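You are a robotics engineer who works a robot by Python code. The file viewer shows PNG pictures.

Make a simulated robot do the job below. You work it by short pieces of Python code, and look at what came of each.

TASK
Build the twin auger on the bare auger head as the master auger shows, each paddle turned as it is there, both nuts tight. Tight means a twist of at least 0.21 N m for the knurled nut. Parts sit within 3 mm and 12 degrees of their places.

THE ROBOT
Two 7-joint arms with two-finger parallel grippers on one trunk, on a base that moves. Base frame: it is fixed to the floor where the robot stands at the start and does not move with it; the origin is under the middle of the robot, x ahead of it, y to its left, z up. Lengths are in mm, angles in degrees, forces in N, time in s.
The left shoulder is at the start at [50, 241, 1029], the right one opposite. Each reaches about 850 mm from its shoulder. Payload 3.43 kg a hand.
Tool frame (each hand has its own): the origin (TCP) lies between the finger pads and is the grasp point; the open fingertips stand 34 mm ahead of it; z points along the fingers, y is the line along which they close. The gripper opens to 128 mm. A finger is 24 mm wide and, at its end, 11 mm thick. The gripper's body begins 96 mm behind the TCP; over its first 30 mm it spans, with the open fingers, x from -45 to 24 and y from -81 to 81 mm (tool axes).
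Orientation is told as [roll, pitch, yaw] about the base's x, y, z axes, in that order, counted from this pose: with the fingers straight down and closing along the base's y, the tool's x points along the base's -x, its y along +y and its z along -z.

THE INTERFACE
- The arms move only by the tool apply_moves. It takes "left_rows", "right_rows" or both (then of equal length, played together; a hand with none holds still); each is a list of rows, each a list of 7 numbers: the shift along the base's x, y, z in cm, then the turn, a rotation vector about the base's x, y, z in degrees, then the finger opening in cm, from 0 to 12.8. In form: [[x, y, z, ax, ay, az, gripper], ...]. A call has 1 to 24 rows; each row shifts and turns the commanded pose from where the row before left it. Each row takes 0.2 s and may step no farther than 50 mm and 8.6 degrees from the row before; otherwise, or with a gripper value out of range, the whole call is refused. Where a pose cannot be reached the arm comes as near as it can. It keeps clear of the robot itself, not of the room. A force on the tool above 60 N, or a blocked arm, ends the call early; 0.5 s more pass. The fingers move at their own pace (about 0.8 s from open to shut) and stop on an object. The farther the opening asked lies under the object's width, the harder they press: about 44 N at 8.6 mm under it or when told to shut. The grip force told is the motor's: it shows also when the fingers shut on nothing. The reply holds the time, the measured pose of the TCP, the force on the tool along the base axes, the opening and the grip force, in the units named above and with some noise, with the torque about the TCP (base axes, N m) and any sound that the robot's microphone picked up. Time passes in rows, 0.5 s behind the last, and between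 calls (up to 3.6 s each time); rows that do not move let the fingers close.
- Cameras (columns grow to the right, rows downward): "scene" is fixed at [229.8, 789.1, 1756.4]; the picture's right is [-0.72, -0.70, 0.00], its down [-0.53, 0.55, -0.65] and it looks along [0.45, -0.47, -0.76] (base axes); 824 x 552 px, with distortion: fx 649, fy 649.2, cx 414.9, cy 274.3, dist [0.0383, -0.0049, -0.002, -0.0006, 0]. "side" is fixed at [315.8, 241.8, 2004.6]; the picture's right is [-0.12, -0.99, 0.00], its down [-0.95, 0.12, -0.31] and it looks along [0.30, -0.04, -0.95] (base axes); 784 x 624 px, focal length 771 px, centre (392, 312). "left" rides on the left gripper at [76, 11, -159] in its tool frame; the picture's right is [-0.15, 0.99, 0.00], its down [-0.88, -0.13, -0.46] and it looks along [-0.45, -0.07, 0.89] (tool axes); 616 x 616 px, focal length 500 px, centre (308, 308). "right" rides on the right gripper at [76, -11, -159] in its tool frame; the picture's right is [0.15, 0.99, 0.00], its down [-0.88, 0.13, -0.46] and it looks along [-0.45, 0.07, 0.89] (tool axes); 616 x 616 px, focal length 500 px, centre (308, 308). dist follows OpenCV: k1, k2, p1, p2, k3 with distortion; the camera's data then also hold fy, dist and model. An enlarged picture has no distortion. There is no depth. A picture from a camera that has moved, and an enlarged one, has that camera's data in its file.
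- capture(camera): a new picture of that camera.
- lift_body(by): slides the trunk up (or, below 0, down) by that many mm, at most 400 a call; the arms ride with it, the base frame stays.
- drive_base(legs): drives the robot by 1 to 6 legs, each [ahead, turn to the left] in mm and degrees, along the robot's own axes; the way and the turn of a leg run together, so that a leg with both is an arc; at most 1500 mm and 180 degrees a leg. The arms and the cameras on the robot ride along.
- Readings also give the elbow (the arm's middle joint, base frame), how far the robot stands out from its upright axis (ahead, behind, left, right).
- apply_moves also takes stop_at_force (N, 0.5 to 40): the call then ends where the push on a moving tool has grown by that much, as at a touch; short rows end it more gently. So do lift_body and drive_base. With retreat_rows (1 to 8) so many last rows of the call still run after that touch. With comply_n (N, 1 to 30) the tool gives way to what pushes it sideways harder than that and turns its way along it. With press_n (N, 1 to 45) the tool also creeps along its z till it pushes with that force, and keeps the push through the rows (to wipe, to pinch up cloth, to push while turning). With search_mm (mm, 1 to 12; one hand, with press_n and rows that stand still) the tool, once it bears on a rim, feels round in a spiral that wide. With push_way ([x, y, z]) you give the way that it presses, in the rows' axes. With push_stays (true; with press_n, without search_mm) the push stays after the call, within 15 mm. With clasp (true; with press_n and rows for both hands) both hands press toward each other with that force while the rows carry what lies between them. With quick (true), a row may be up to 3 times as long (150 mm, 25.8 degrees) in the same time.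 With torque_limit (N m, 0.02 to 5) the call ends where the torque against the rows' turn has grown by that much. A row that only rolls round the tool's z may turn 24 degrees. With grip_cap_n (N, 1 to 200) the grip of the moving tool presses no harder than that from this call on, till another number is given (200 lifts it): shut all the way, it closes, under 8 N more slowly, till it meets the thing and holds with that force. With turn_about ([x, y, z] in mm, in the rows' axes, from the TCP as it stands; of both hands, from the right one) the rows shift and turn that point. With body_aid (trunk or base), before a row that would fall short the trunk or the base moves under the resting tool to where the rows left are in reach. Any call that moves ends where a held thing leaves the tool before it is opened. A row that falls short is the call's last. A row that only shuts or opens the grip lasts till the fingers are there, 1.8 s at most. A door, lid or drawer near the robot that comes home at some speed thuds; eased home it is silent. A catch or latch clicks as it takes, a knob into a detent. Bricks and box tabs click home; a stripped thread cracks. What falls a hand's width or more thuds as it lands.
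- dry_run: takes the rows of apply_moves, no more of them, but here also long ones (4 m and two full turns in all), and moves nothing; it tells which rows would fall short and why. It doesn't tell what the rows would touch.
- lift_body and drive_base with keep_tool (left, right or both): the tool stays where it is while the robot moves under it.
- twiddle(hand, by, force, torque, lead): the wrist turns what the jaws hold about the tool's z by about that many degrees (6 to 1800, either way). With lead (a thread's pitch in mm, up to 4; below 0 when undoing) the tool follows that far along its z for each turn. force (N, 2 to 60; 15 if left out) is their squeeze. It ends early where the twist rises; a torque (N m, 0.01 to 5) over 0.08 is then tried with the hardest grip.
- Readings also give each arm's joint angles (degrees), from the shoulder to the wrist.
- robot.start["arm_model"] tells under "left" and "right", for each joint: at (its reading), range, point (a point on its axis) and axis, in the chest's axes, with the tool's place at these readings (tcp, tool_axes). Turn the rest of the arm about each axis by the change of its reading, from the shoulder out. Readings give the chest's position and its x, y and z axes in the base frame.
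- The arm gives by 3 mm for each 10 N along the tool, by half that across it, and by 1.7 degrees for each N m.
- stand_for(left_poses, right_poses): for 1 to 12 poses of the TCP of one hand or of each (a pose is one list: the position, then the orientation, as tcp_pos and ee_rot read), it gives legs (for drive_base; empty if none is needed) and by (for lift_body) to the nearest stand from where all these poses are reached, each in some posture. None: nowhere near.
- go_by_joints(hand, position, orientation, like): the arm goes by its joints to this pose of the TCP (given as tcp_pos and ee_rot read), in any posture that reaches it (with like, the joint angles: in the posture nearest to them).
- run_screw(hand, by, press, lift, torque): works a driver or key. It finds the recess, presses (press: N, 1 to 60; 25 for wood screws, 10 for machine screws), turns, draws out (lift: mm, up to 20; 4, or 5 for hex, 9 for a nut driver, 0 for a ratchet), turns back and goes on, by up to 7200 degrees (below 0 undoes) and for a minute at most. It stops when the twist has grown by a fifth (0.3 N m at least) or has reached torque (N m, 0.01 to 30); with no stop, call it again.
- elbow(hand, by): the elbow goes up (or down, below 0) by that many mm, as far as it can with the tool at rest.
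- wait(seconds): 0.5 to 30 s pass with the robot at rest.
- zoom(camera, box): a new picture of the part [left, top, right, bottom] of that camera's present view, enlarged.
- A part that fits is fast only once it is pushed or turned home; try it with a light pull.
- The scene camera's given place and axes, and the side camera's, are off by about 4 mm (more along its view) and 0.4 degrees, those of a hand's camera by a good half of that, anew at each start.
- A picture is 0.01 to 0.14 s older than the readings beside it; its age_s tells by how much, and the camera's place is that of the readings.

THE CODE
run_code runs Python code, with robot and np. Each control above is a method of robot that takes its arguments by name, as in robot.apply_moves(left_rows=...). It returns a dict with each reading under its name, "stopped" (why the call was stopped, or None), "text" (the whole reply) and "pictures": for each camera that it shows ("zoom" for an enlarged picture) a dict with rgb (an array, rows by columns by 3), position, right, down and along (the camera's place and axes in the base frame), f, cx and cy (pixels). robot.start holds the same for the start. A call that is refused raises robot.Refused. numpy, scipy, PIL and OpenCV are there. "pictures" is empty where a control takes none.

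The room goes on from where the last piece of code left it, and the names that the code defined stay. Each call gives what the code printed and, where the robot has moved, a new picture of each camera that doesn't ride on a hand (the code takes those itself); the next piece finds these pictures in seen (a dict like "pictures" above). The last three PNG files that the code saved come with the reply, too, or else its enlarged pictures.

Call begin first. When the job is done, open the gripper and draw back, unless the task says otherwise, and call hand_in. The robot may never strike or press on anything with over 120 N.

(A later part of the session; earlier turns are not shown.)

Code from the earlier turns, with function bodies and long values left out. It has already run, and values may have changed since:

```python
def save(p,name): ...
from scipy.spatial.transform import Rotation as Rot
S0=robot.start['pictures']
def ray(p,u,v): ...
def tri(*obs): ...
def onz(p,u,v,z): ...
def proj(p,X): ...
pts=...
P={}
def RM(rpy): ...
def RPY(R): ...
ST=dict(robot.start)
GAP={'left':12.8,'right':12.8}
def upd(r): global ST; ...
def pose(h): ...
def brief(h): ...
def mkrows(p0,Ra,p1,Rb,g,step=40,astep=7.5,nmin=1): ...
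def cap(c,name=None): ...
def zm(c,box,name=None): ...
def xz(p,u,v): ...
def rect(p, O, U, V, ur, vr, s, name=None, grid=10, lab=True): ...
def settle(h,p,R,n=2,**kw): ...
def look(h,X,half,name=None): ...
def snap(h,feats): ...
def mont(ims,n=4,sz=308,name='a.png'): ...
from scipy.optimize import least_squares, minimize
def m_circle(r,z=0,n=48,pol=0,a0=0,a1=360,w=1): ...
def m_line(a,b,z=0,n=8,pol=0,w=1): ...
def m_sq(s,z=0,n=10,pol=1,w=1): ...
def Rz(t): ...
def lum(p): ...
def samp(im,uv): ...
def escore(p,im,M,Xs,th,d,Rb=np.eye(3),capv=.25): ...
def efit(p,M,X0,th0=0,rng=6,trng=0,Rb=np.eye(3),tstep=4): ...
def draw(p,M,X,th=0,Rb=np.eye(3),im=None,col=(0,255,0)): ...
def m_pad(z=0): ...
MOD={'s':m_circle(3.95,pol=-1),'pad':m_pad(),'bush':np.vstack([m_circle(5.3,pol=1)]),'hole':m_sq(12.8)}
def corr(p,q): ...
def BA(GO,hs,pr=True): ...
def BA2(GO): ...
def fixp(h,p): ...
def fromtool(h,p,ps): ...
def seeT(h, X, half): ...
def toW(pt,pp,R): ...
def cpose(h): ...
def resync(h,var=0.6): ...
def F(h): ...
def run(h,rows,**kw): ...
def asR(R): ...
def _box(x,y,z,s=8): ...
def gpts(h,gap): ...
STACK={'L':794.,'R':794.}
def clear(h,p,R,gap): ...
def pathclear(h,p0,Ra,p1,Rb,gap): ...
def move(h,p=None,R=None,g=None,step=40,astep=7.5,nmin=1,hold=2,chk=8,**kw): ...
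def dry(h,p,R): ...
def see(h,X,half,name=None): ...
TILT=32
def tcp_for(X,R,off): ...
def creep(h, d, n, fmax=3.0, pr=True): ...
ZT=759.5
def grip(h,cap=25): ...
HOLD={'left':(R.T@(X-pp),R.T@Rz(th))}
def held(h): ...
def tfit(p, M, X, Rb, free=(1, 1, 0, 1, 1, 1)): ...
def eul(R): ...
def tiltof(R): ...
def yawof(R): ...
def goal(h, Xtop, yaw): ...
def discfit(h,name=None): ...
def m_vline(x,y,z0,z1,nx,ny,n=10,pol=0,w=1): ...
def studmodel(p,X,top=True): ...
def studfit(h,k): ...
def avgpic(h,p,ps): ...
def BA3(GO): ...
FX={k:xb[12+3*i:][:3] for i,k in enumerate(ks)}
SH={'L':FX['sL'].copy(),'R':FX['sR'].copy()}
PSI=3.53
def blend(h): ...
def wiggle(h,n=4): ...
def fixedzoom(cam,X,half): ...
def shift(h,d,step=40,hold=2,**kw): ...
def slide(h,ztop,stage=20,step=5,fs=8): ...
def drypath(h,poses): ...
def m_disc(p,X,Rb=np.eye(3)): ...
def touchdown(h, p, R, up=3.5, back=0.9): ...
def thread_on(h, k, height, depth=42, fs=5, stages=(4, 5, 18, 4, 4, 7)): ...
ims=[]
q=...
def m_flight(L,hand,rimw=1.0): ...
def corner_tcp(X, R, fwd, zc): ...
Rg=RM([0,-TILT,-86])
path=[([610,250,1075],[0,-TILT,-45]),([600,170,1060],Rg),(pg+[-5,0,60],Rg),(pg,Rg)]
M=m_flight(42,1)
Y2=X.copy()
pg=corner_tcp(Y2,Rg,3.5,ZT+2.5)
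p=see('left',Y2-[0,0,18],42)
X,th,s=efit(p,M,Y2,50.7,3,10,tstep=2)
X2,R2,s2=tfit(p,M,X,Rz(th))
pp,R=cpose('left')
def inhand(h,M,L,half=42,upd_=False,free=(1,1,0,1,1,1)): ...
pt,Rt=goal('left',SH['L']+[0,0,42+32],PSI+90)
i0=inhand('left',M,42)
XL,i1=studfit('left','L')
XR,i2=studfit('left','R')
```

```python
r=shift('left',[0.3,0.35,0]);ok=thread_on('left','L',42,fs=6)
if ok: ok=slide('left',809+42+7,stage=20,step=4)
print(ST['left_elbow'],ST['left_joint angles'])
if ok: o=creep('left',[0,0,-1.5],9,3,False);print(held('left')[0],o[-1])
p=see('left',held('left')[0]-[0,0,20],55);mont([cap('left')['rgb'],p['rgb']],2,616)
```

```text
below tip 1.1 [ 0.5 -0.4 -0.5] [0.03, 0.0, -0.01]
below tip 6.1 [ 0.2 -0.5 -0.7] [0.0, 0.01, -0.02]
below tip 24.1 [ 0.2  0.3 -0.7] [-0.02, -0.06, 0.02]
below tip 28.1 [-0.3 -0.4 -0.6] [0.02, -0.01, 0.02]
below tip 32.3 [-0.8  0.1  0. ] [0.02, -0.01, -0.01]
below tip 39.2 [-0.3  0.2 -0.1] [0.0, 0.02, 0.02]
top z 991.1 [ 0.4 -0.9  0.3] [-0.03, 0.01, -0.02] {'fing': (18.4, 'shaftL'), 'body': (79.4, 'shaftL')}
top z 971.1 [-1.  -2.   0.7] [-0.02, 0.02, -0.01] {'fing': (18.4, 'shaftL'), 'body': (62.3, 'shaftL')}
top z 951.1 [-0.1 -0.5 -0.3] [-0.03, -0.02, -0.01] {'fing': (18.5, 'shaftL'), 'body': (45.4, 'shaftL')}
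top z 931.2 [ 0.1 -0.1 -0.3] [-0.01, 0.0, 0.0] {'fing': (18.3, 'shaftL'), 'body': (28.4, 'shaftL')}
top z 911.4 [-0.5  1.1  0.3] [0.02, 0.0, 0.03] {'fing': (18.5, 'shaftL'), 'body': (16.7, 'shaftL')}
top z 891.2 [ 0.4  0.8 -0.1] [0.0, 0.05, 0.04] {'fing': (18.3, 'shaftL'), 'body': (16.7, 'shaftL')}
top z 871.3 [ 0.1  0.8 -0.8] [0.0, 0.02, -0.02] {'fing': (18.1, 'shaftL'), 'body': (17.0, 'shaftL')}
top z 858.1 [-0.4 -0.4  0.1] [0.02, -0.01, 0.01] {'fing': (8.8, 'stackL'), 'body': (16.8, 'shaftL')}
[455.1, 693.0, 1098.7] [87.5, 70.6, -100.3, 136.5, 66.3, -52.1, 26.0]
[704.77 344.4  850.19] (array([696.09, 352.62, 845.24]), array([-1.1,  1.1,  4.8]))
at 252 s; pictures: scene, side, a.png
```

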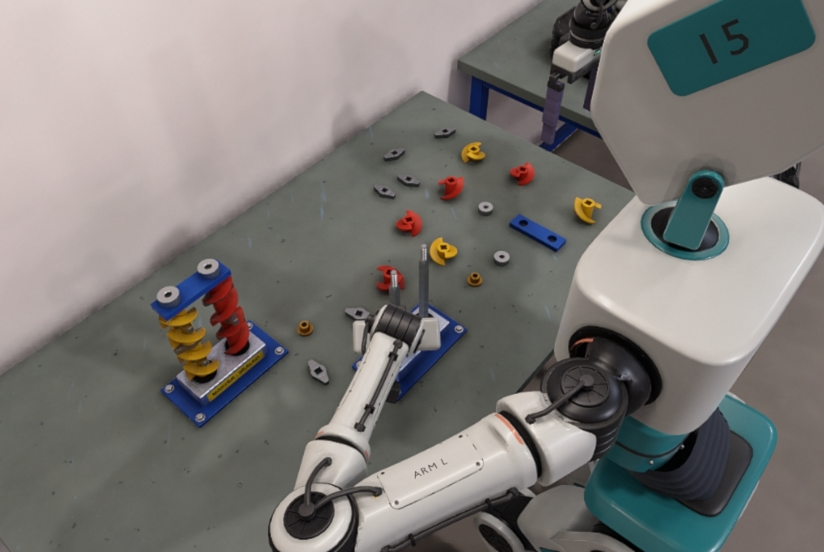

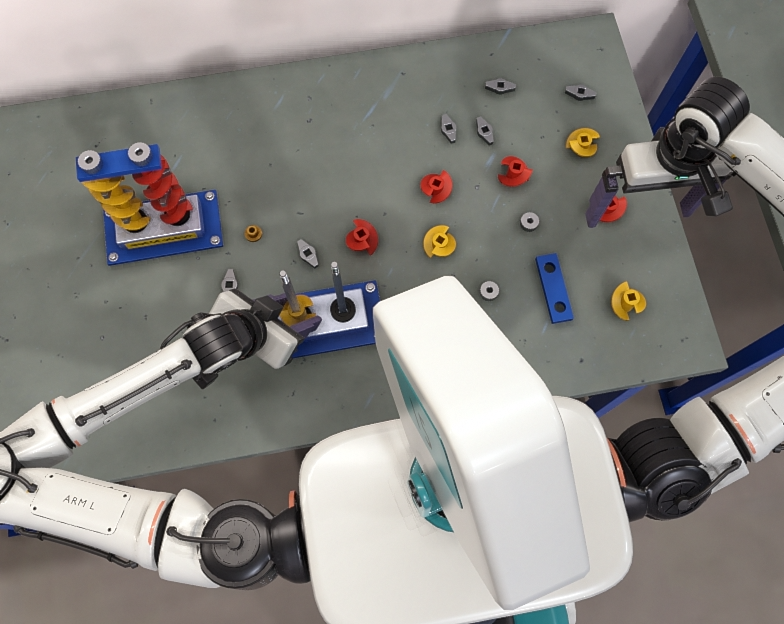

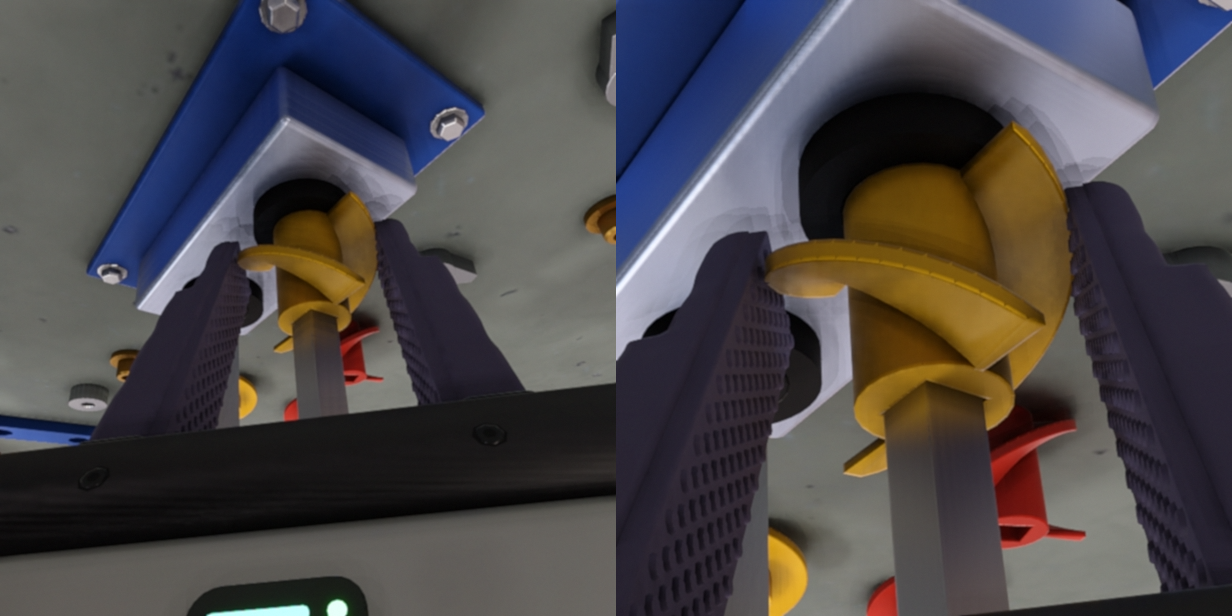

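```python
def release(h,g,up=1.3,back=70):
    shift(h,[0,0,up]);move(h,g=g,hold=3,chk=None);brief(h)
    pp,R=cpose(h);move(h,pp-R[:,2]*back+[0,0,8],step=15,chk=None,stop_at_force=8);brief(h)
release('left',6.8);STACK['L']=851.5
r=move('left',[660,480,950],[0,-TILT,-20])
r=move('right',[640,-250,1050],[0,0,0])
SPEC={'r1':(42,-1),'r2':(26,-1),'r3':(42,-1),'r4':(26,-1),'y1':(26,1),'y3':(26,1),'y4':(42,1)}
PART={};ims=[]
for k in list(SPEC)+['pad1','pad2','pad3','pad4','pad5','pad6']:
    X0=P[k].copy();o,d=ray(S0['side'],*pts[k][1])
    if k in SPEC:
        res=[]
        for L in(26,42):
            X0=onz(S0['side'],*pts[k][1],ZT+L);q=fixedzoom('side',X0,42) if L==26 else q
            M=m_flight(L,SPEC[k][1]);res.append((*efit(q,M,X0,0,4,90,tstep=5),L,M))
        print(k,[(r_[3],round(r_[2],2)) for r_ in res]);X,th,s,L,M=max(res,key=lambda r_:r_[2])
    else:
        X0=onz(S0['side'],*pts[k][1],ZT+12);q=fixedzoom('side',X0,42);M=MOD['pad'];X,th,s=efit(q,M,X0,0,4,90,tstep=5)
    PART[k]=(X,th);print('  ',k,X,round(th,1),round(s,2),(X-FX[k]) if k in FX else '');ims.append(draw(q,M,X,th)[:,80:704])
mont(ims,5,300)
```

```text
left t 254.0 p [696.4, 353.4, 846.7] r [-0.3, -32.4, -42.8] F [-0.4, -0.4, 0.2] T [0.0, -0.01, 0.02] gap 68.7 gf 0.0 stop None
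left t 257.6 p [667.8, 379.3, 914.2] r [-0.3, -32.3, -42.8] F [0.3, -1.0, 0.2] T [0.03, -0.02, -0.01] gap 68.7 gf 0.1 stop None
Traceback (most recent call last):
  File "code49", line 7, in <module>
    r=move('right',[640,-250,1050],[0,0,0])
  File "code25", line 61, in move
    if 'every row' not in d['text']: raise RuntimeError(d['text'])
                                     ^^^^^^^^^^^^^^^^^^^^^^^^^^^^^
RuntimeError: right hand would fall short: row 4 (row 4: joint 1, 6 at its end (1 is at the shoulder); short by 7.0 mm and 0.0 degrees; another posture of the arm reaches the last pose; with body_aid the robot looks for a place from which the rows are in reach)
at 259 s; pictures: scene, side
```

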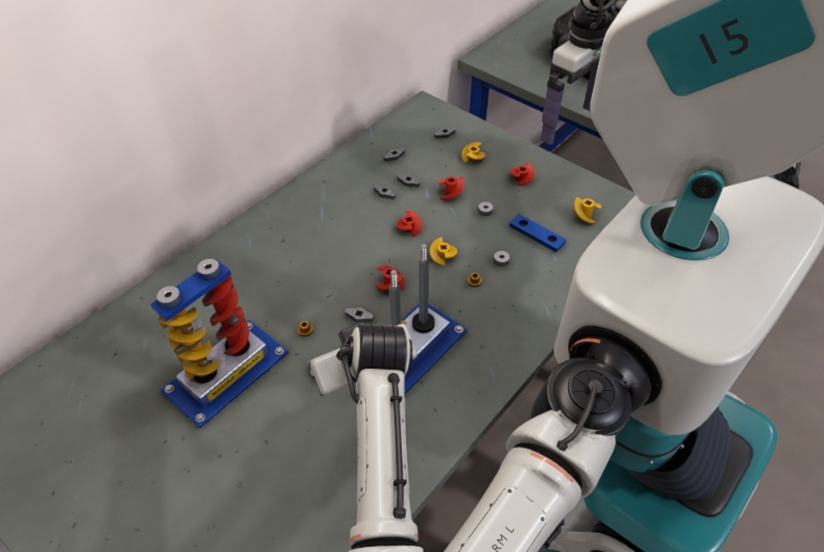

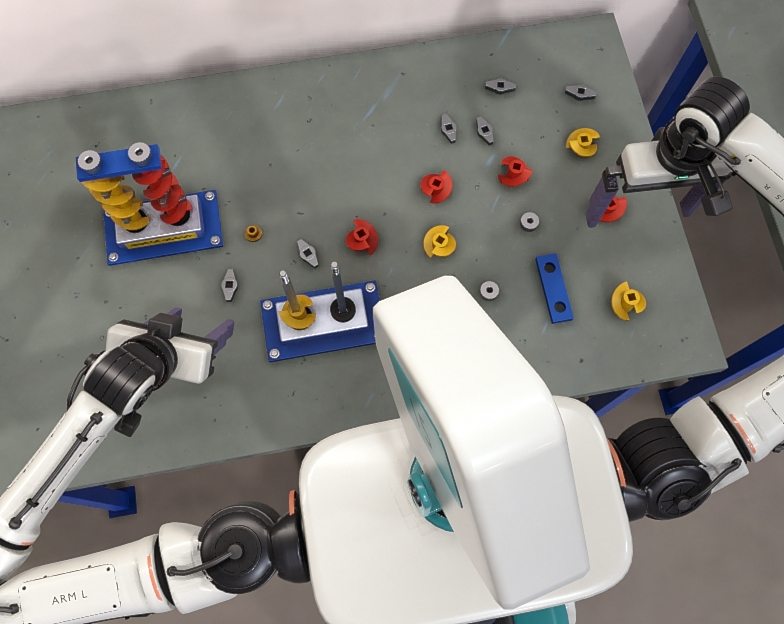

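```python
r=move('right',[730,-250,1030],[0,-5,0])
SPEC={'r1':(42,-1),'r2':(26,-1),'r3':(42,-1),'r4':(26,-1),'y1':(26,1),'y3':(26,1),'y4':(42,1)}
PART={};ims=[]
for k in list(SPEC)+['pad1','pad2','pad3','pad4','pad5','pad6']:
    if k in SPEC:
        res=[]
        for L in(26,42):
            X0=onz(S0['side'],*pts[k][1],ZT+L);q=fixedzoom('side',X0,42) if L==26 else q
            M=m_flight(L,SPEC[k][1]);res.append((*efit(q,M,X0,0,4,90,tstep=5),L,M))
        print(k,[(r_[3],round(r_[2],2)) for r_ in res]);X,th,s,L,M=max(res,key=lambda r_:r_[2])
    else:
        X0=onz(S0['side'],*pts[k][1],ZT+12);q=fixedzoom('side',X0,42);M=MOD['pad'];X,th,s=efit(q,M,X0,0,4,90,tstep=5)
    PART[k]=(X,th);print('  ',k,X,round(th,1),round(s,2),(X-FX[k]) if k in FX else '');ims.append(draw(q,M,X,th)[:,80:704])
mont(ims,5,300)
```

```text
r1 [(26, np.float64(0.71)), (42, np.float64(0.8))]
   r1 [843.71 229.84 801.5 ] 23.7 0.8 [2.24 0.89 0.28]
r2 [(26, np.float64(0.8)), (42, np.float64(0.72))]
   r2 [930.35  87.97 785.5 ] -31.4 0.8 
r3 [(26, np.float64(0.67)), (42, np.float64(0.75))]
   r3 [936.97 -53.4  801.5 ] 70.3 0.75 
r4 [(26, np.float64(0.82)), (42, np.float64(0.76))]
   r4 [ 855.52 -207.62  785.5 ] -70.0 0.82 
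y1 [(26, np.float64(0.94)), (42, np.float64(0.8))]
   y1 [822.51  96.79 785.5 ] -40.7 0.94 [1.56 1.63 1.15]
y3 [(26, np.float64(0.9)), (42, np.float64(0.76))]
   y3 [ 984.47 -186.64  785.5 ] -89.4 0.9 
y4 [(26, np.float64(0.74)), (42, np.float64(0.87))]
   y4 [ 676.54 -200.47  801.5 ] 4.2 0.87 
   pad1 [790.53 462.7  771.5 ] -8.1 0.87 [2.91 0.9  0.11]
   pad2 [832.34 325.19 771.5 ] 26.7 0.91 [2.52 0.86 0.18]
   pad3 [1046.29   48.35  771.5 ] 9.6 0.88 
   pad4 [1033.7   -16.38  771.5 ] 16.6 0.89 
   pad5 [1123.16  -59.82  771.5 ] 77.0 0.85 
   pad6 [1091.96 -205.29  771.5 ] 69.1 0.88
at 260 s; pictures: scene, side, a.png
```

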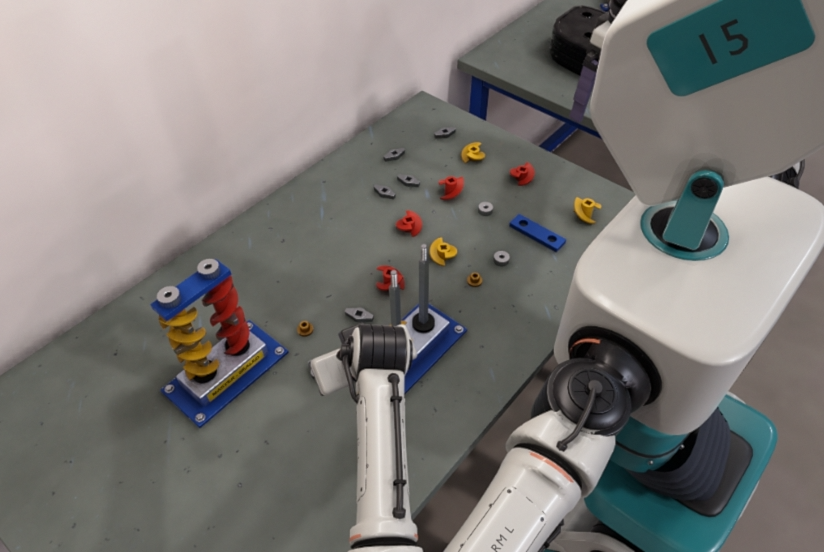

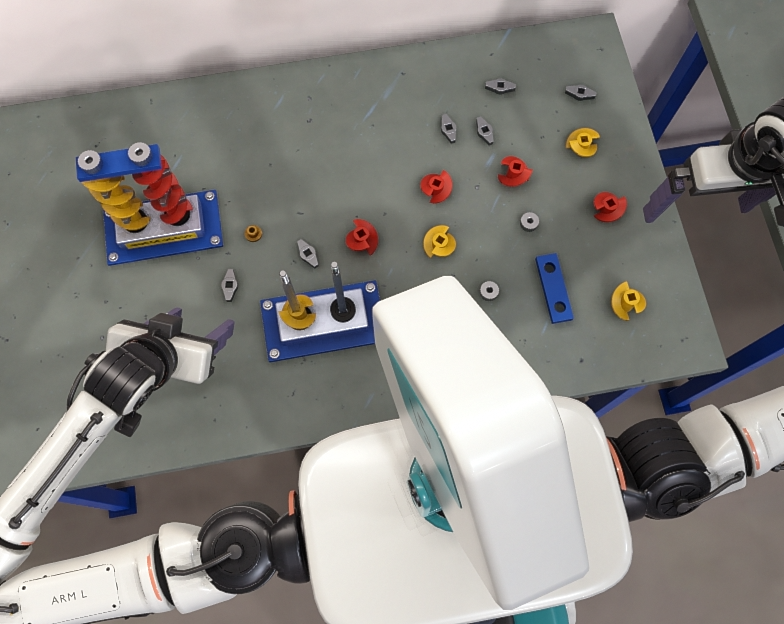

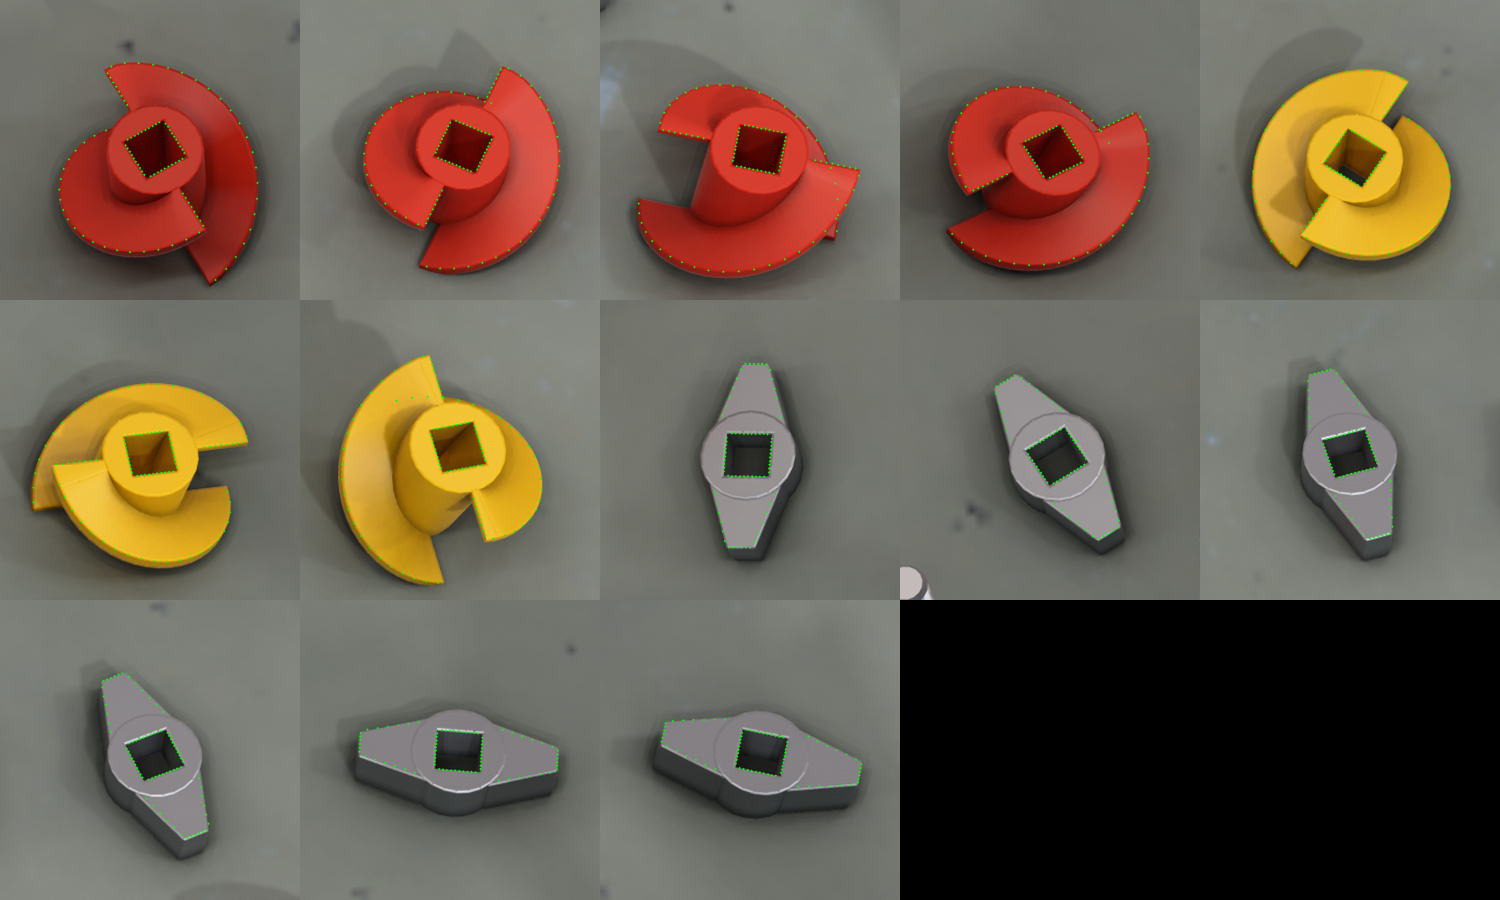

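```python
for k in PART: PART[k]=(PART[k][0]-[2.3,1.0,0],PART[k][1])
def plan_ins(h,k,X,th,pg,Rg,yaw,L,zs):
    H=(Rg.T@(X-pg),Rg.T@Rz(th));R=Rz(yaw)@H[1].T
    return [(np.array([*SH[k][:2],z])-R@H[0],R) for z in zs]
X,th=PART['r3'];Rg=RM([0,-TILT,37]);pg=corner_tcp(X,Rg,3.5,ZT+2.5)
ins=plan_ins('right','R',X,th,pg,Rg,PSI+90,42,[1082,1000,920,851]);print(RPY(ins[0][1]),[clear('right',p,R,68) for p,R in ins])
print(drypath('right',[(pg+[0,0,130],Rg),(pg,Rg),(pg+[-60,60,280],Rg)]+ins))
def hover(h,pg,Rg,M,X,th,L,g,dz=55,half=42,trng=4):
    move(h,pg+[0,0,dz],Rg,g=g,step=30);move(h,pg+[0,0,dz-3],Rg);brief(h);print(ST[h+'_elbow'],ST[h+'_joint angles'])
    p=see(h,X-[0,0,L*.4],half);X2,th2,s=efit(p,M,X,th,4,trng,tstep=2);print('seen',X2,round(th2,2),round(s,2),'d',X2-X)
    mont([cap(h)['rgb'],draw(p,M,X2,th2)],2,616);return X2,th2
M=m_flight(42,-1)
r=move('right',pg+[0,0,130],Rg,g=8.2);X,th=hover('right',pg,Rg,M,X,th,42,8.2)
```

```text
[  0.   -32.    60.26] [{'fing': (43.1, 'shaftR'), 'body': (157.0, 'shaftR')}, {'fing': (26.0, 'shaftR'), 'body': (87.1, 'shaftR')}, {'fing': (26.0, 'shaftR'), 'body': (20.5, 'shaftR')}, {'fing': (6.7, 'stackR'), 'body': (16.1, 'shaftR')}]
right hand would fall short: row 1, 2 (row 1: joint 7 at its end (1 is at the shoulder); short by 31.0 mm and 5.0 degrees; another posture of the arm reaches the last pose; with body_aid the robot looks for a place from which the rows are in reach)
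Traceback (most recent call last):
  File "code51", line 14, in <module>
    r=move('right',pg+[0,0,130],Rg,g=8.2);X,th=hover('right',pg,Rg,M,X,th,42,8.2)
  File "code25", line 61, in move
    if 'every row' not in d['text']: raise RuntimeError(d['text'])
                                     ^^^^^^^^^^^^^^^^^^^^^^^^^^^^^
RuntimeError: right hand would fall short: row 8 (row 8: joint 7 at its end (1 is at the shoulder); short by 31.0 mm and 5.0 degrees; another posture of the arm reaches the last pose; with body_aid the robot looks for a place from which the rows are in reach)
at 260 s; pictures: scene, side
```

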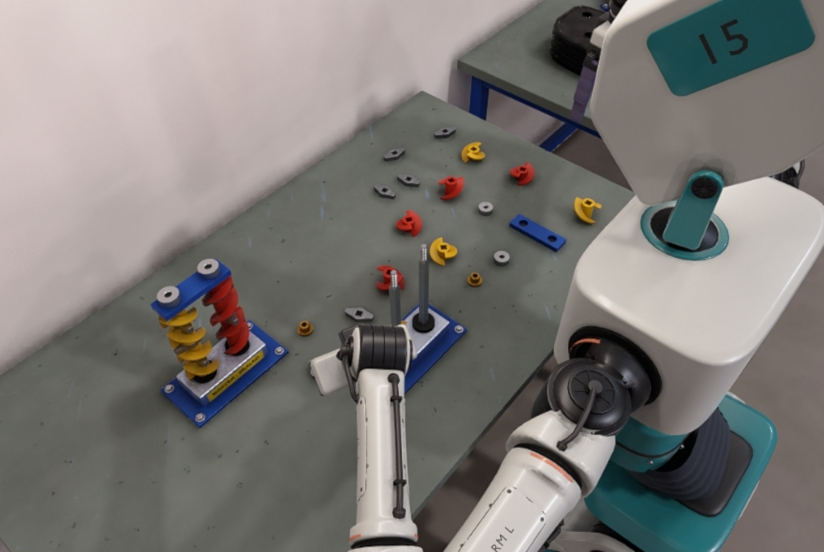

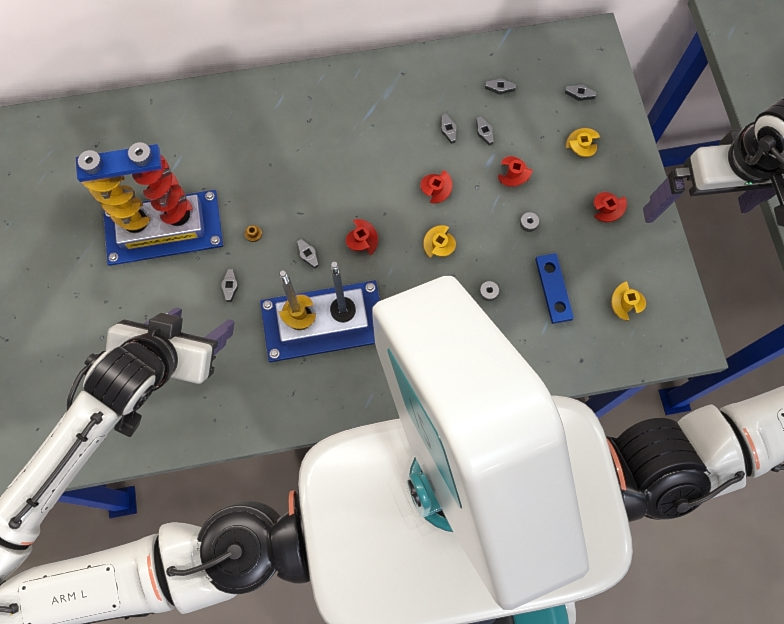

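```python
AM=robot.start['arm_model']
def fk(h,q):
    m=AM[h];T=np.eye(4);pts_=[]
    for i in range(7):
        a=np.array(m['axis'][i]);a=a/np.linalg.norm(a);c=np.array(m['point'][i]);pts_.append(T[:3,:3]@c+T[:3,3])
        R=Rot.from_rotvec(a*np.radians(q[i]-m['at'][i])).as_matrix();A=np.eye(4);A[:3,:3]=R;A[:3,3]=c-R@c;T=T@A
    C=np.array(ST['chest axes']).T;c0=np.array(ST['chest position'])
    return c0+C@(T[:3,:3]@m['tcp']+T[:3,3]),C@T[:3,:3]@np.array(m['tool_axes']).T,[c0+C@x for x in pts_]
def ik(h,p,R,q0,w=0.02):
    lo,hi=np.array(AM[h]['range']).T;q0=np.clip(q0,lo+1,hi-1)
    def f(q):
        pp,RR,_=fk(h,q);return np.r_[pp-p,Rot.from_matrix(RR@R.T).as_rotvec()*300,w*(q-q0)]
    s=least_squares(f,q0,bounds=(lo,hi));return s.x,np.linalg.norm(s.fun[:6])
for h in('left','right'):
    q=np.array(ST[h+'_joint angles']);pp,R,pt_=fk(h,q);print(h,q,pp-pose(h)[0],RPY(R),pt_[3],ST[h+'_elbow'])
q=np.array(ST['right_joint angles']);qf=q.copy();qf[4]+=180;qf[5]*=-1;qf[6]+=180;print(qf)
for p,R in [(pg+[0,0,130],Rg),(pg,Rg)]+ins:
    for q0 in(q,qf):
        qq,e=ik('right',p,R,q0);print(np.round(qq),round(e,1),fk('right',qq)[2][3])
```

```text
left [ 97.4  97.2 -85.6 142.9  85.7 -68.2  24.6] [ 0.42 -0.03 -0.54] [  0.22 -32.29 -20.19] [ 311.17  711.15 1105.23] [309.4, 710.7, 1104.9]
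right [ 142.8   76.7 -121.1  103.6  -76.7  102.8 -150.9] [ 1.01 -0.98 -0.88] [ 0.08 -5.19 -0.44] [ 452.4  -372.71 1170.28] [453.8, -369.8, 1173.3]
[ 142.8   76.7 -121.1  103.6  103.3 -102.8   29.1]
[  99.   55.  -99.   94.  -90.   56. -172.] 12.9 [ 579.28 -310.71 1134.74]
[ 109.   53. -114.   91.  101.  -50.    1.] 0.0 [ 579.55 -304.54 1165.7 ]
[  97.   50. -121.   89.  -90.   33. -172.] 7.4 [ 600.06 -291.75 1123.64]
[  95.   50. -118.   88.   93.  -34.    3.] 0.0 [ 598.67 -293.69 1115.9 ]
[ 126.   19.  -94.  107.  -73.   60. -145.] 0.0 [ 623.43 -145.21 1279.99]
[126.  19. -94. 107. 107. -60.  35.] 0.0 [ 623.44 -145.15 1280.  ]
[ 117.   18.  -99.  114.  -88.   55. -137.] 0.0 [ 648.24 -142.58 1238.72]
[117.  18. -99. 114.  92. -55.  43.] 0.0 [ 648.24 -142.52 1238.74]
[ 105.   18. -102.  117. -105.   54. -130.] 0.0 [ 670.47 -137.23 1180.52]
[ 105.   18. -102.  117.   75.  -54.   50.] 0.0 [ 670.48 -137.17 1180.54]
[  94.   17. -105.  115. -118.   53. -127.] 0.0 [ 679.89 -133.55 1122.19]
[  94.   17. -105.  115.   62.  -53.   53.] 0.0 [ 679.9  -133.49 1122.18]
at 260 s; pictures: none, as the robot has not moved
```

```python
r=move('right',[900,-120,1080],[0,-55,10]);q=np.array(ST['right_joint angles']);qf=q.copy();qf[4]+=180;qf[5]*=-1;qf[6]+=180;print(q,qf)
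pp,R=cpose('right')
r=upd(robot.go_by_joints(hand='right',position=[float(v) for v in pp],orientation=[float(v) for v in RPY(R)],like=[float(v) for v in qf]));print(r['text']);upd(robot.wait(seconds=0.5));resync('right')
```

```text
[ 133.4   68.8 -120.   115.3 -110.3   51.9 -131.5] [ 133.4   68.8 -120.   115.3   69.7  -51.9   48.5]
t: 266.4
left_tcp_pos: [659.7, 479.9, 950.1]
left_ee_rot: [0.2, -32.0, -20.1]
left_contact_force: [0.0, -0.6, 0.2]
left_wrist_torque: [0.03, 0.0, -0.03]
left_finger_gap: 68.7
left_gripper_force: 0.1
left_joint angles: [98.2, 97.3, -87.2, 143.0, 85.1, -67.8, 24.7]
left_elbow: [311.7, 711.8, 1105.1]
right_tcp_pos: [900.7, -121.4, 1079.1]
right_ee_rot: [-0.3, -54.8, 10.3]
right_contact_force: [0.1, -0.2, -0.1]
right_wrist_torque: [0.01, 0.01, 0.0]
right_finger_gap: 128.3
right_gripper_force: 0.0
right_joint angles: [126.9, 70.2, -112.4, 115.3, 68.9, -54.1, 47.2]
right_elbow: [492.2, -360.7, 1179.2]
trunk travel left (down, up): [-280.0, 121.0]
robot x, y, heading: [311.2, 160.4, 3.3]
stands out: [616.0, 280.0, 614.0, 594.0]
chest position: [311.8, 159.3, 1110.0]
chest axes: [[0.9984, 0.0558, 0.0], [-0.0558, 0.9984, 0.0001], [0.0, -0.0001, 1.0]]
at 267 s; pictures: scene, side
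```

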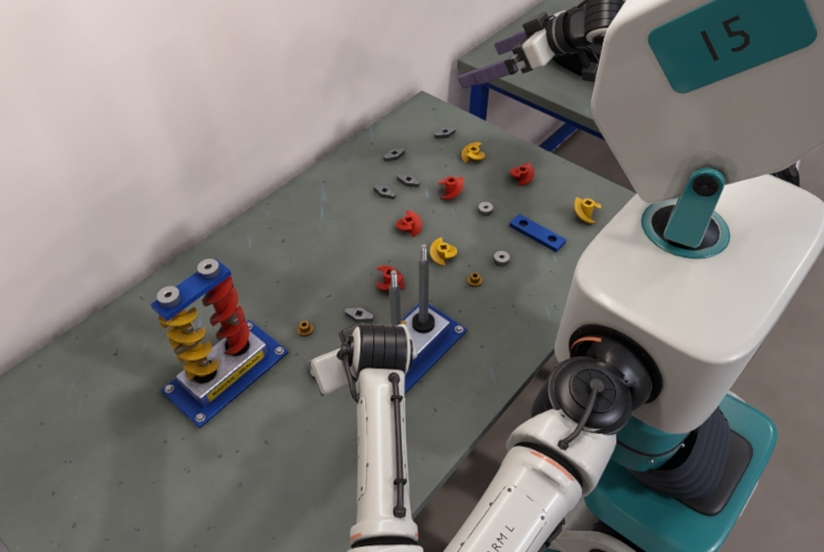

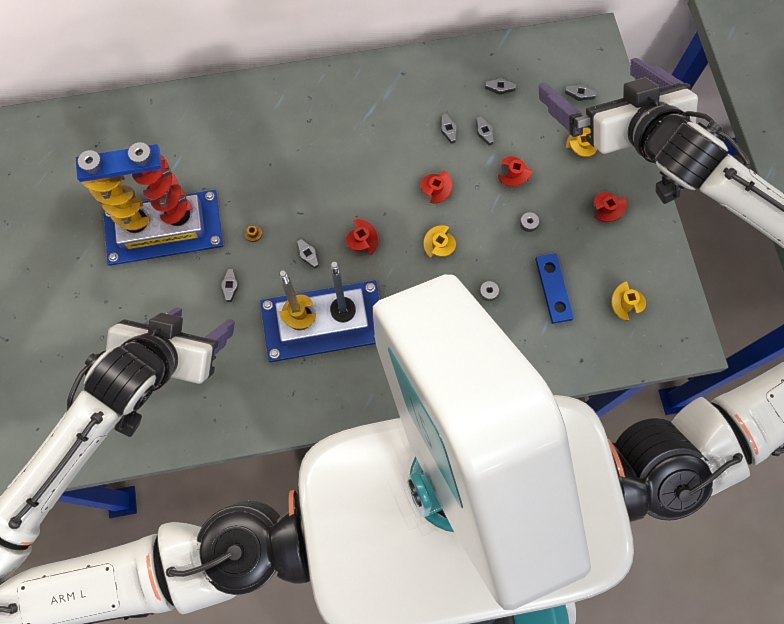

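```python
print(drypath('right',[(pg+[0,0,130],Rg),(pg,Rg),(pg+[-60,60,280],Rg)]+ins))
r=move('right',pg+[0,0,130],Rg,g=8.2);X,th=hover('right',pg,Rg,M,X,th,42,8.2)
```

```text
every row is in reach
right t 270.5 p [925.2, -60.4, 850.1] r [-0.2, -32.2, 37.0] F [-0.4, 0.4, 0.2] T [0.01, -0.02, 0.01] gap 81.6 gf 0.0 stop None
[589.9, -298.1, 1145.4] [102.2, 51.7, -118.4, 90.4, 96.2, -39.2, 2.6]
seen [934.03 -54.55 801.5 ] 70.53 0.78 d [-0.64 -0.15  0.  ]
at 271 s; pictures: scene, side, a.png
```

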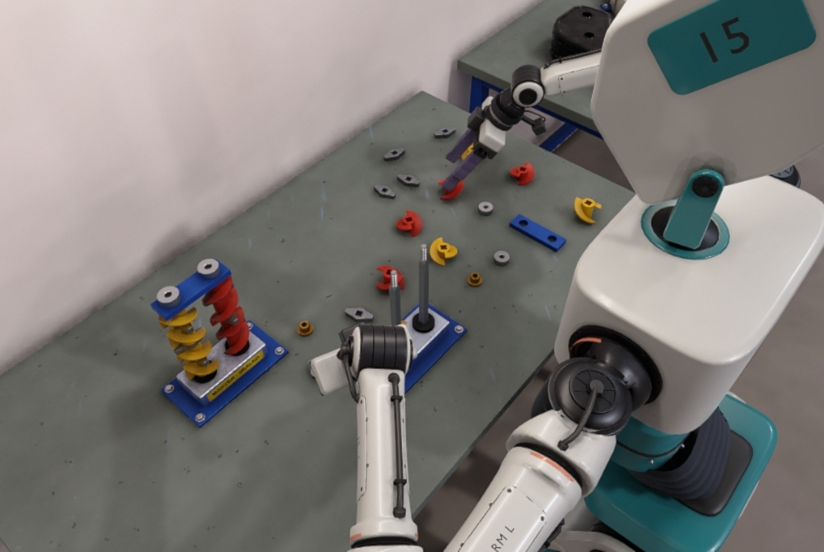

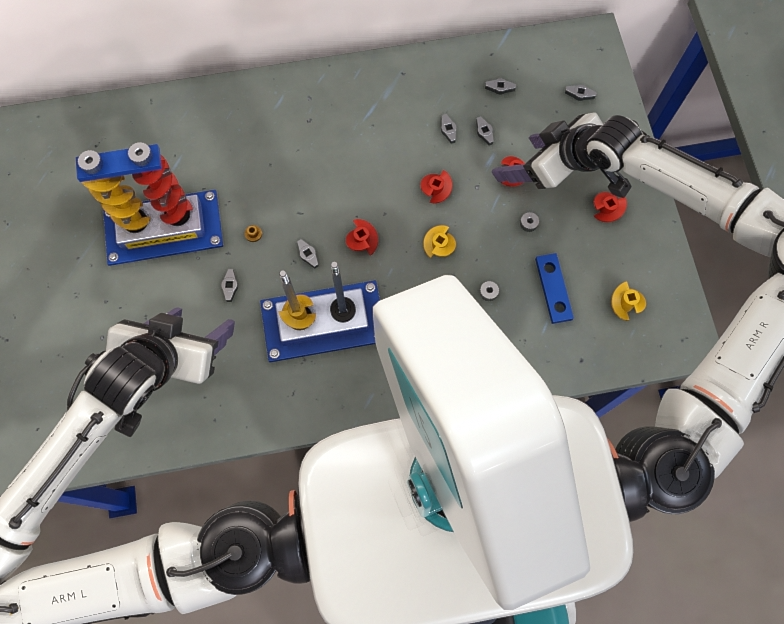

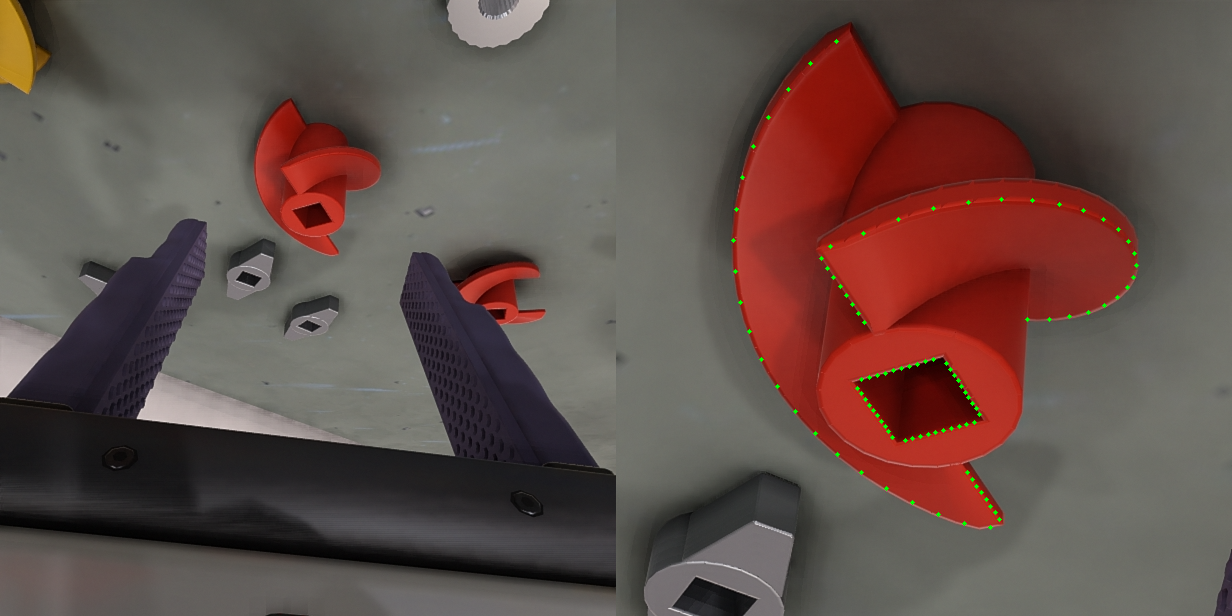

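```python
def close_on(h,M,X,th,L,dz=0,cap_=20,half=42,lift=30):
    X=np.array([X[0],X[1],ZT+L+dz])
    p=see(h,X-[0,0,L*.4],half);X1,th1,s=efit(p,M,X,th,3,2,tstep=1);print('before',X1,round(th1,2),round(s,2))
    grip(h,cap_)
    p=see(h,X-[0,0,L*.4],half);X2,th2,s=efit(p,M,X1,th1,3,10,tstep=2);print('after ',X2,round(th2,2),round(s,2));i0=draw(p,M,X2,th2)
    pp,R=cpose(h);HOLD[h]=(R.T@(X2-pp),R.T@Rz(th2));print('hold',HOLD[h][0])
    shift(h,[0,0,lift],step=10);i1=inhand(h,M,L,half);brief(h);mont([i0,i1],2,616)
pg=corner_tcp(X,Rg,3.5,ZT);r=move('right',pg+[0,0,22],Rg,step=15,stop_at_force=6)
zc=touchdown('right',pg,Rg,back=2.5);close_on('right',M,X,th,42,zc-pg[2]+0.2)
```

```text
touch at 794.9 expected 794.7 [ 0.7 -1.3  2.1]
before [934.97 -54.12 801.94] 70.62 0.82
right t 281.0 p [925.8, -60.2, 797.1] r [-0.2, -31.7, 37.2] F [0.3, 0.6, -0.4] T [0.01, -0.01, -0.01] gap 55.0 gf 17.2 stop None
after  [934.1  -53.95 801.94] 70.68 0.83
hold [-12.1    0.06   1.99]
in hand: d [ 0.   -0.01 -0.  ] dth 0.06 0.82 | free d [ 0.02  0.02 -0.  ] tilt [0.61 0.37] yaw 70.22 0.64
right t 282.1 p [924.2, -60.3, 827.1] r [-0.1, -31.7, 37.2] F [0.8, -0.7, -0.3] T [-0.02, -0.01, -0.01] gap 55.0 gf 17.2 stop None
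at 282 s; pictures: scene, side, a.png
```

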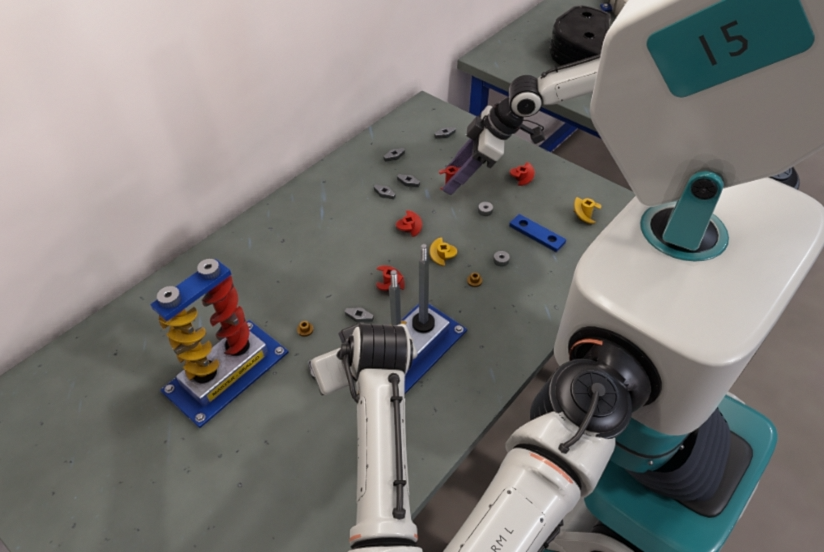

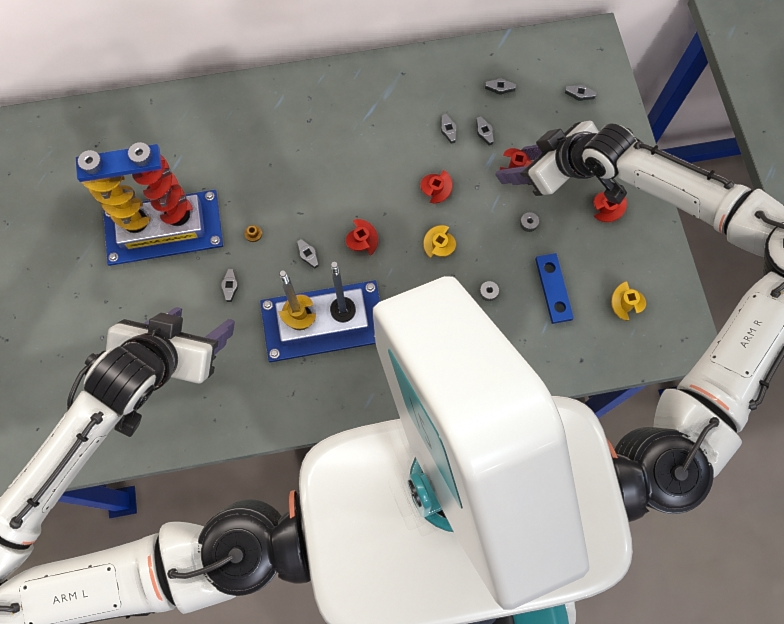

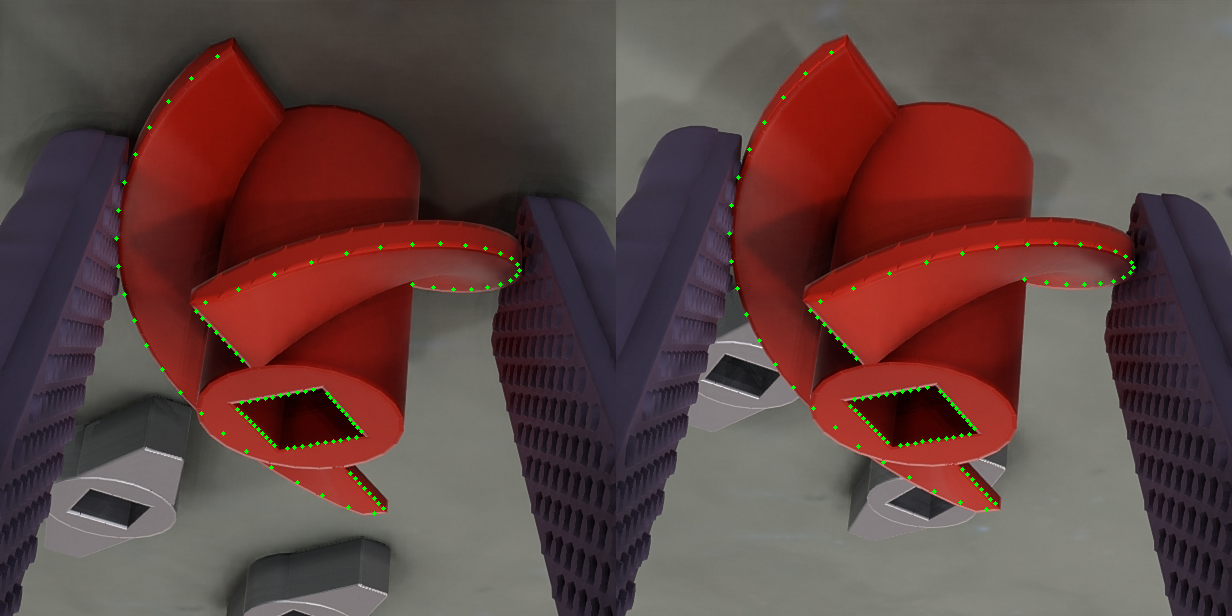

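```python
def over(h,k,M,L,yaw,via=(),gapz=32,off=(0,0,0),half=42):
    pt,Rt=goal(h,SH[k]+[0,0,L+gapz]+off,yaw);print('goal',pt,RPY(Rt))
    for v in via:
        move(h,[v[0],v[1],pt[2]+5] if len(v)==2 else v,step=35)
    move(h,pt,Rt,step=30);move(h,pt,Rt);brief(h);print(ST[h+'_joint angles'],ST[h+'_elbow']);wiggle(h,4)
    i0=inhand(h,M,L,half,upd_=1);Xs,i1=studfit(h,k);d=held(h)[0]-Xs;print('diff',d,'part yaw',yawof(held(h)[1]),'tilt',tiltof(held(h)[1]));mont([i0,i1,cap(h)['rgb']],3,500)
    return d
d=over('right','R',M,42,PSI+90,via=[(880,0)])
```

```text
goal [ 703.18  263.44 1077.58] [ -0.18 -31.71  60.04]
right t 287.6 p [704.9, 263.2, 1079.0] r [-0.2, -32.0, 60.2] F [0.1, 0.5, -0.5] T [0.0, 0.01, -0.04] gap 55.0 gf 17.1 stop None
[130.2, 18.0, -99.3, 107.4, 110.6, -55.7, 33.2] [610.0, -142.9, 1301.2]
in hand: d [0.02 0.1  0.  ] dth -0.04 0.84 | free d [0.04 0.1  0.  ] tilt [0.84 0.41] yaw 93.05 0.69
stud R [-0.3   0.38  0.  ] 0.59
diff [ 0.39  0.67 73.63] part yaw 93.58566135519216 tilt [-0.22 -0.21]
at 290 s; pictures: scene, side, a.png
```

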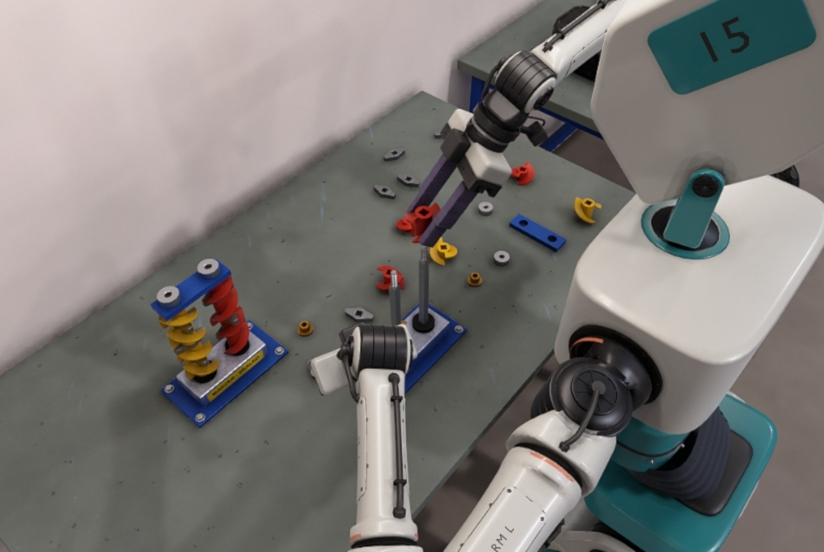

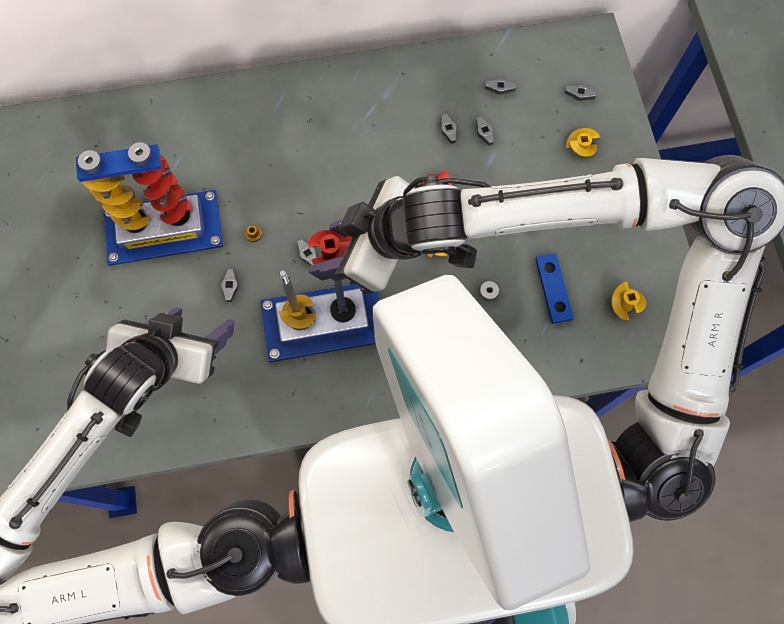

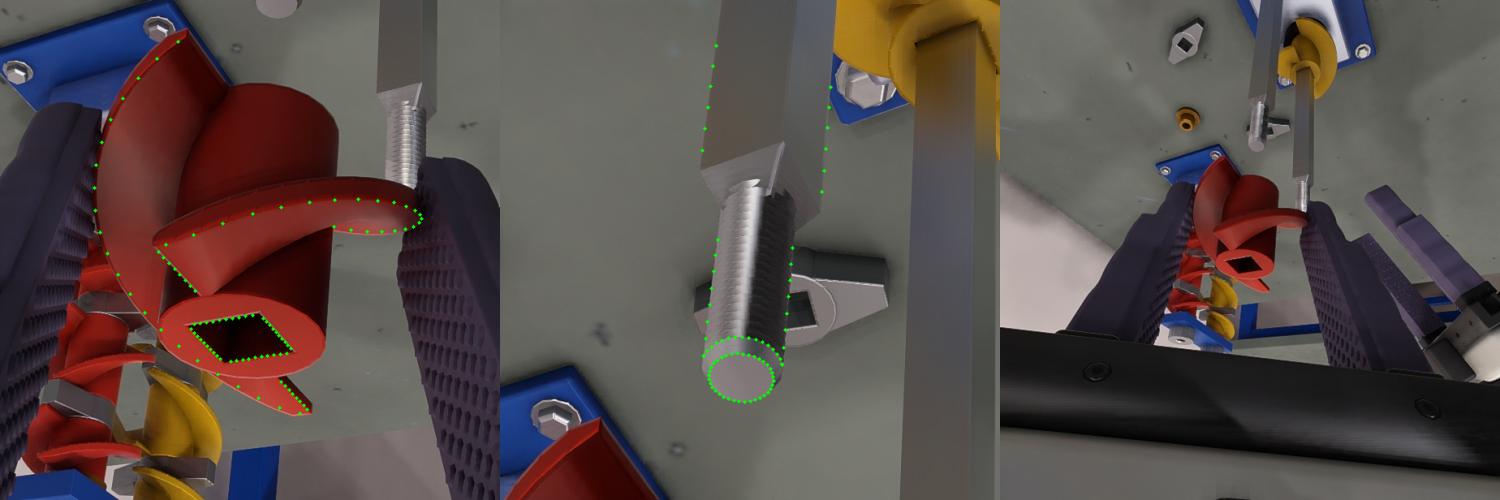

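```python
def seat(h,k,L,d,fs=6):
    shift(h,[-d[0],-d[1],0]);ok=thread_on(h,k,L,fs=fs)
    if ok: ok=slide(h,STACK[k]+L+6,stage=22,step=4)
    if ok: o=creep(h,[0,0,-1.5],9,3,False);print('seated top',held(h)[0][2]+o[-1][1][2]*.27,'expected',STACK[k]+L,o[-1][1])
    p=see(h,held(h)[0]-[0,0,L/2],55);mont([cap(h)['rgb'],p['rgb']],2,616);return ok
ok=seat('right','R',42,d*0.8)
```

```text
below tip 0.9 [-0.3  0.6 -1.5] [-0.01, 0.0, -0.05]
below tip 5.9 [-0.2  0.6 -1. ] [-0.02, -0.02, 0.01]
below tip 24.0 [ 0.7  0.3 -0.5] [0.02, -0.01, 0.0]
below tip 28.3 [ 0.  -0.4  0.5] [-0.02, -0.01, 0.01]
below tip 32.0 [ 0.1  0.1 -0.6] [-0.03, -0.02, 0.03]
below tip 39.1 [ 0.3 -0.2  0.7] [0.0, 0.01, 0.0]
top z 989.0 [-0.6 -0.7 -0.2] [0.03, -0.03, 0.01] {'fing': (18.8, 'shaftR'), 'body': (77.9, 'shaftR')}
top z 967.0 [ 0.3 -0.1 -0.6] [0.01, -0.02, 0.0] {'fing': (18.8, 'shaftR'), 'body': (59.0, 'shaftR')}
top z 944.7 [ 0.6  0.2 -0.1] [0.04, 0.0, 0.0] {'fing': (18.9, 'shaftR'), 'body': (40.4, 'shaftR')}
top z 922.5 [ 0.5  1.  -0.1] [-0.03, 0.01, 0.02] {'fing': (19.0, 'shaftR'), 'body': (22.2, 'shaftR')}
top z 900.5 [-0.3 -0.5 -0.5] [0.0, -0.02, 0.0] {'fing': (19.0, 'shaftR'), 'body': (16.4, 'shaftR')}
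top z 878.1 [ 0.3  0.4 -0.5] [-0.03, -0.01, -0.01] {'fing': (15.8, 'stackL'), 'body': (16.5, 'shaftR')}
top z 856.9 [-0.3  1.  -0.8] [0.01, 0.0, -0.01] {'fing': (8.0, 'stackR'), 'body': (16.2, 'shaftR')}
seated top 851.9061088841811 expected 851.0 [-0.3 -1.1  3.8]
at 316 s; pictures: scene, side, a.png
```

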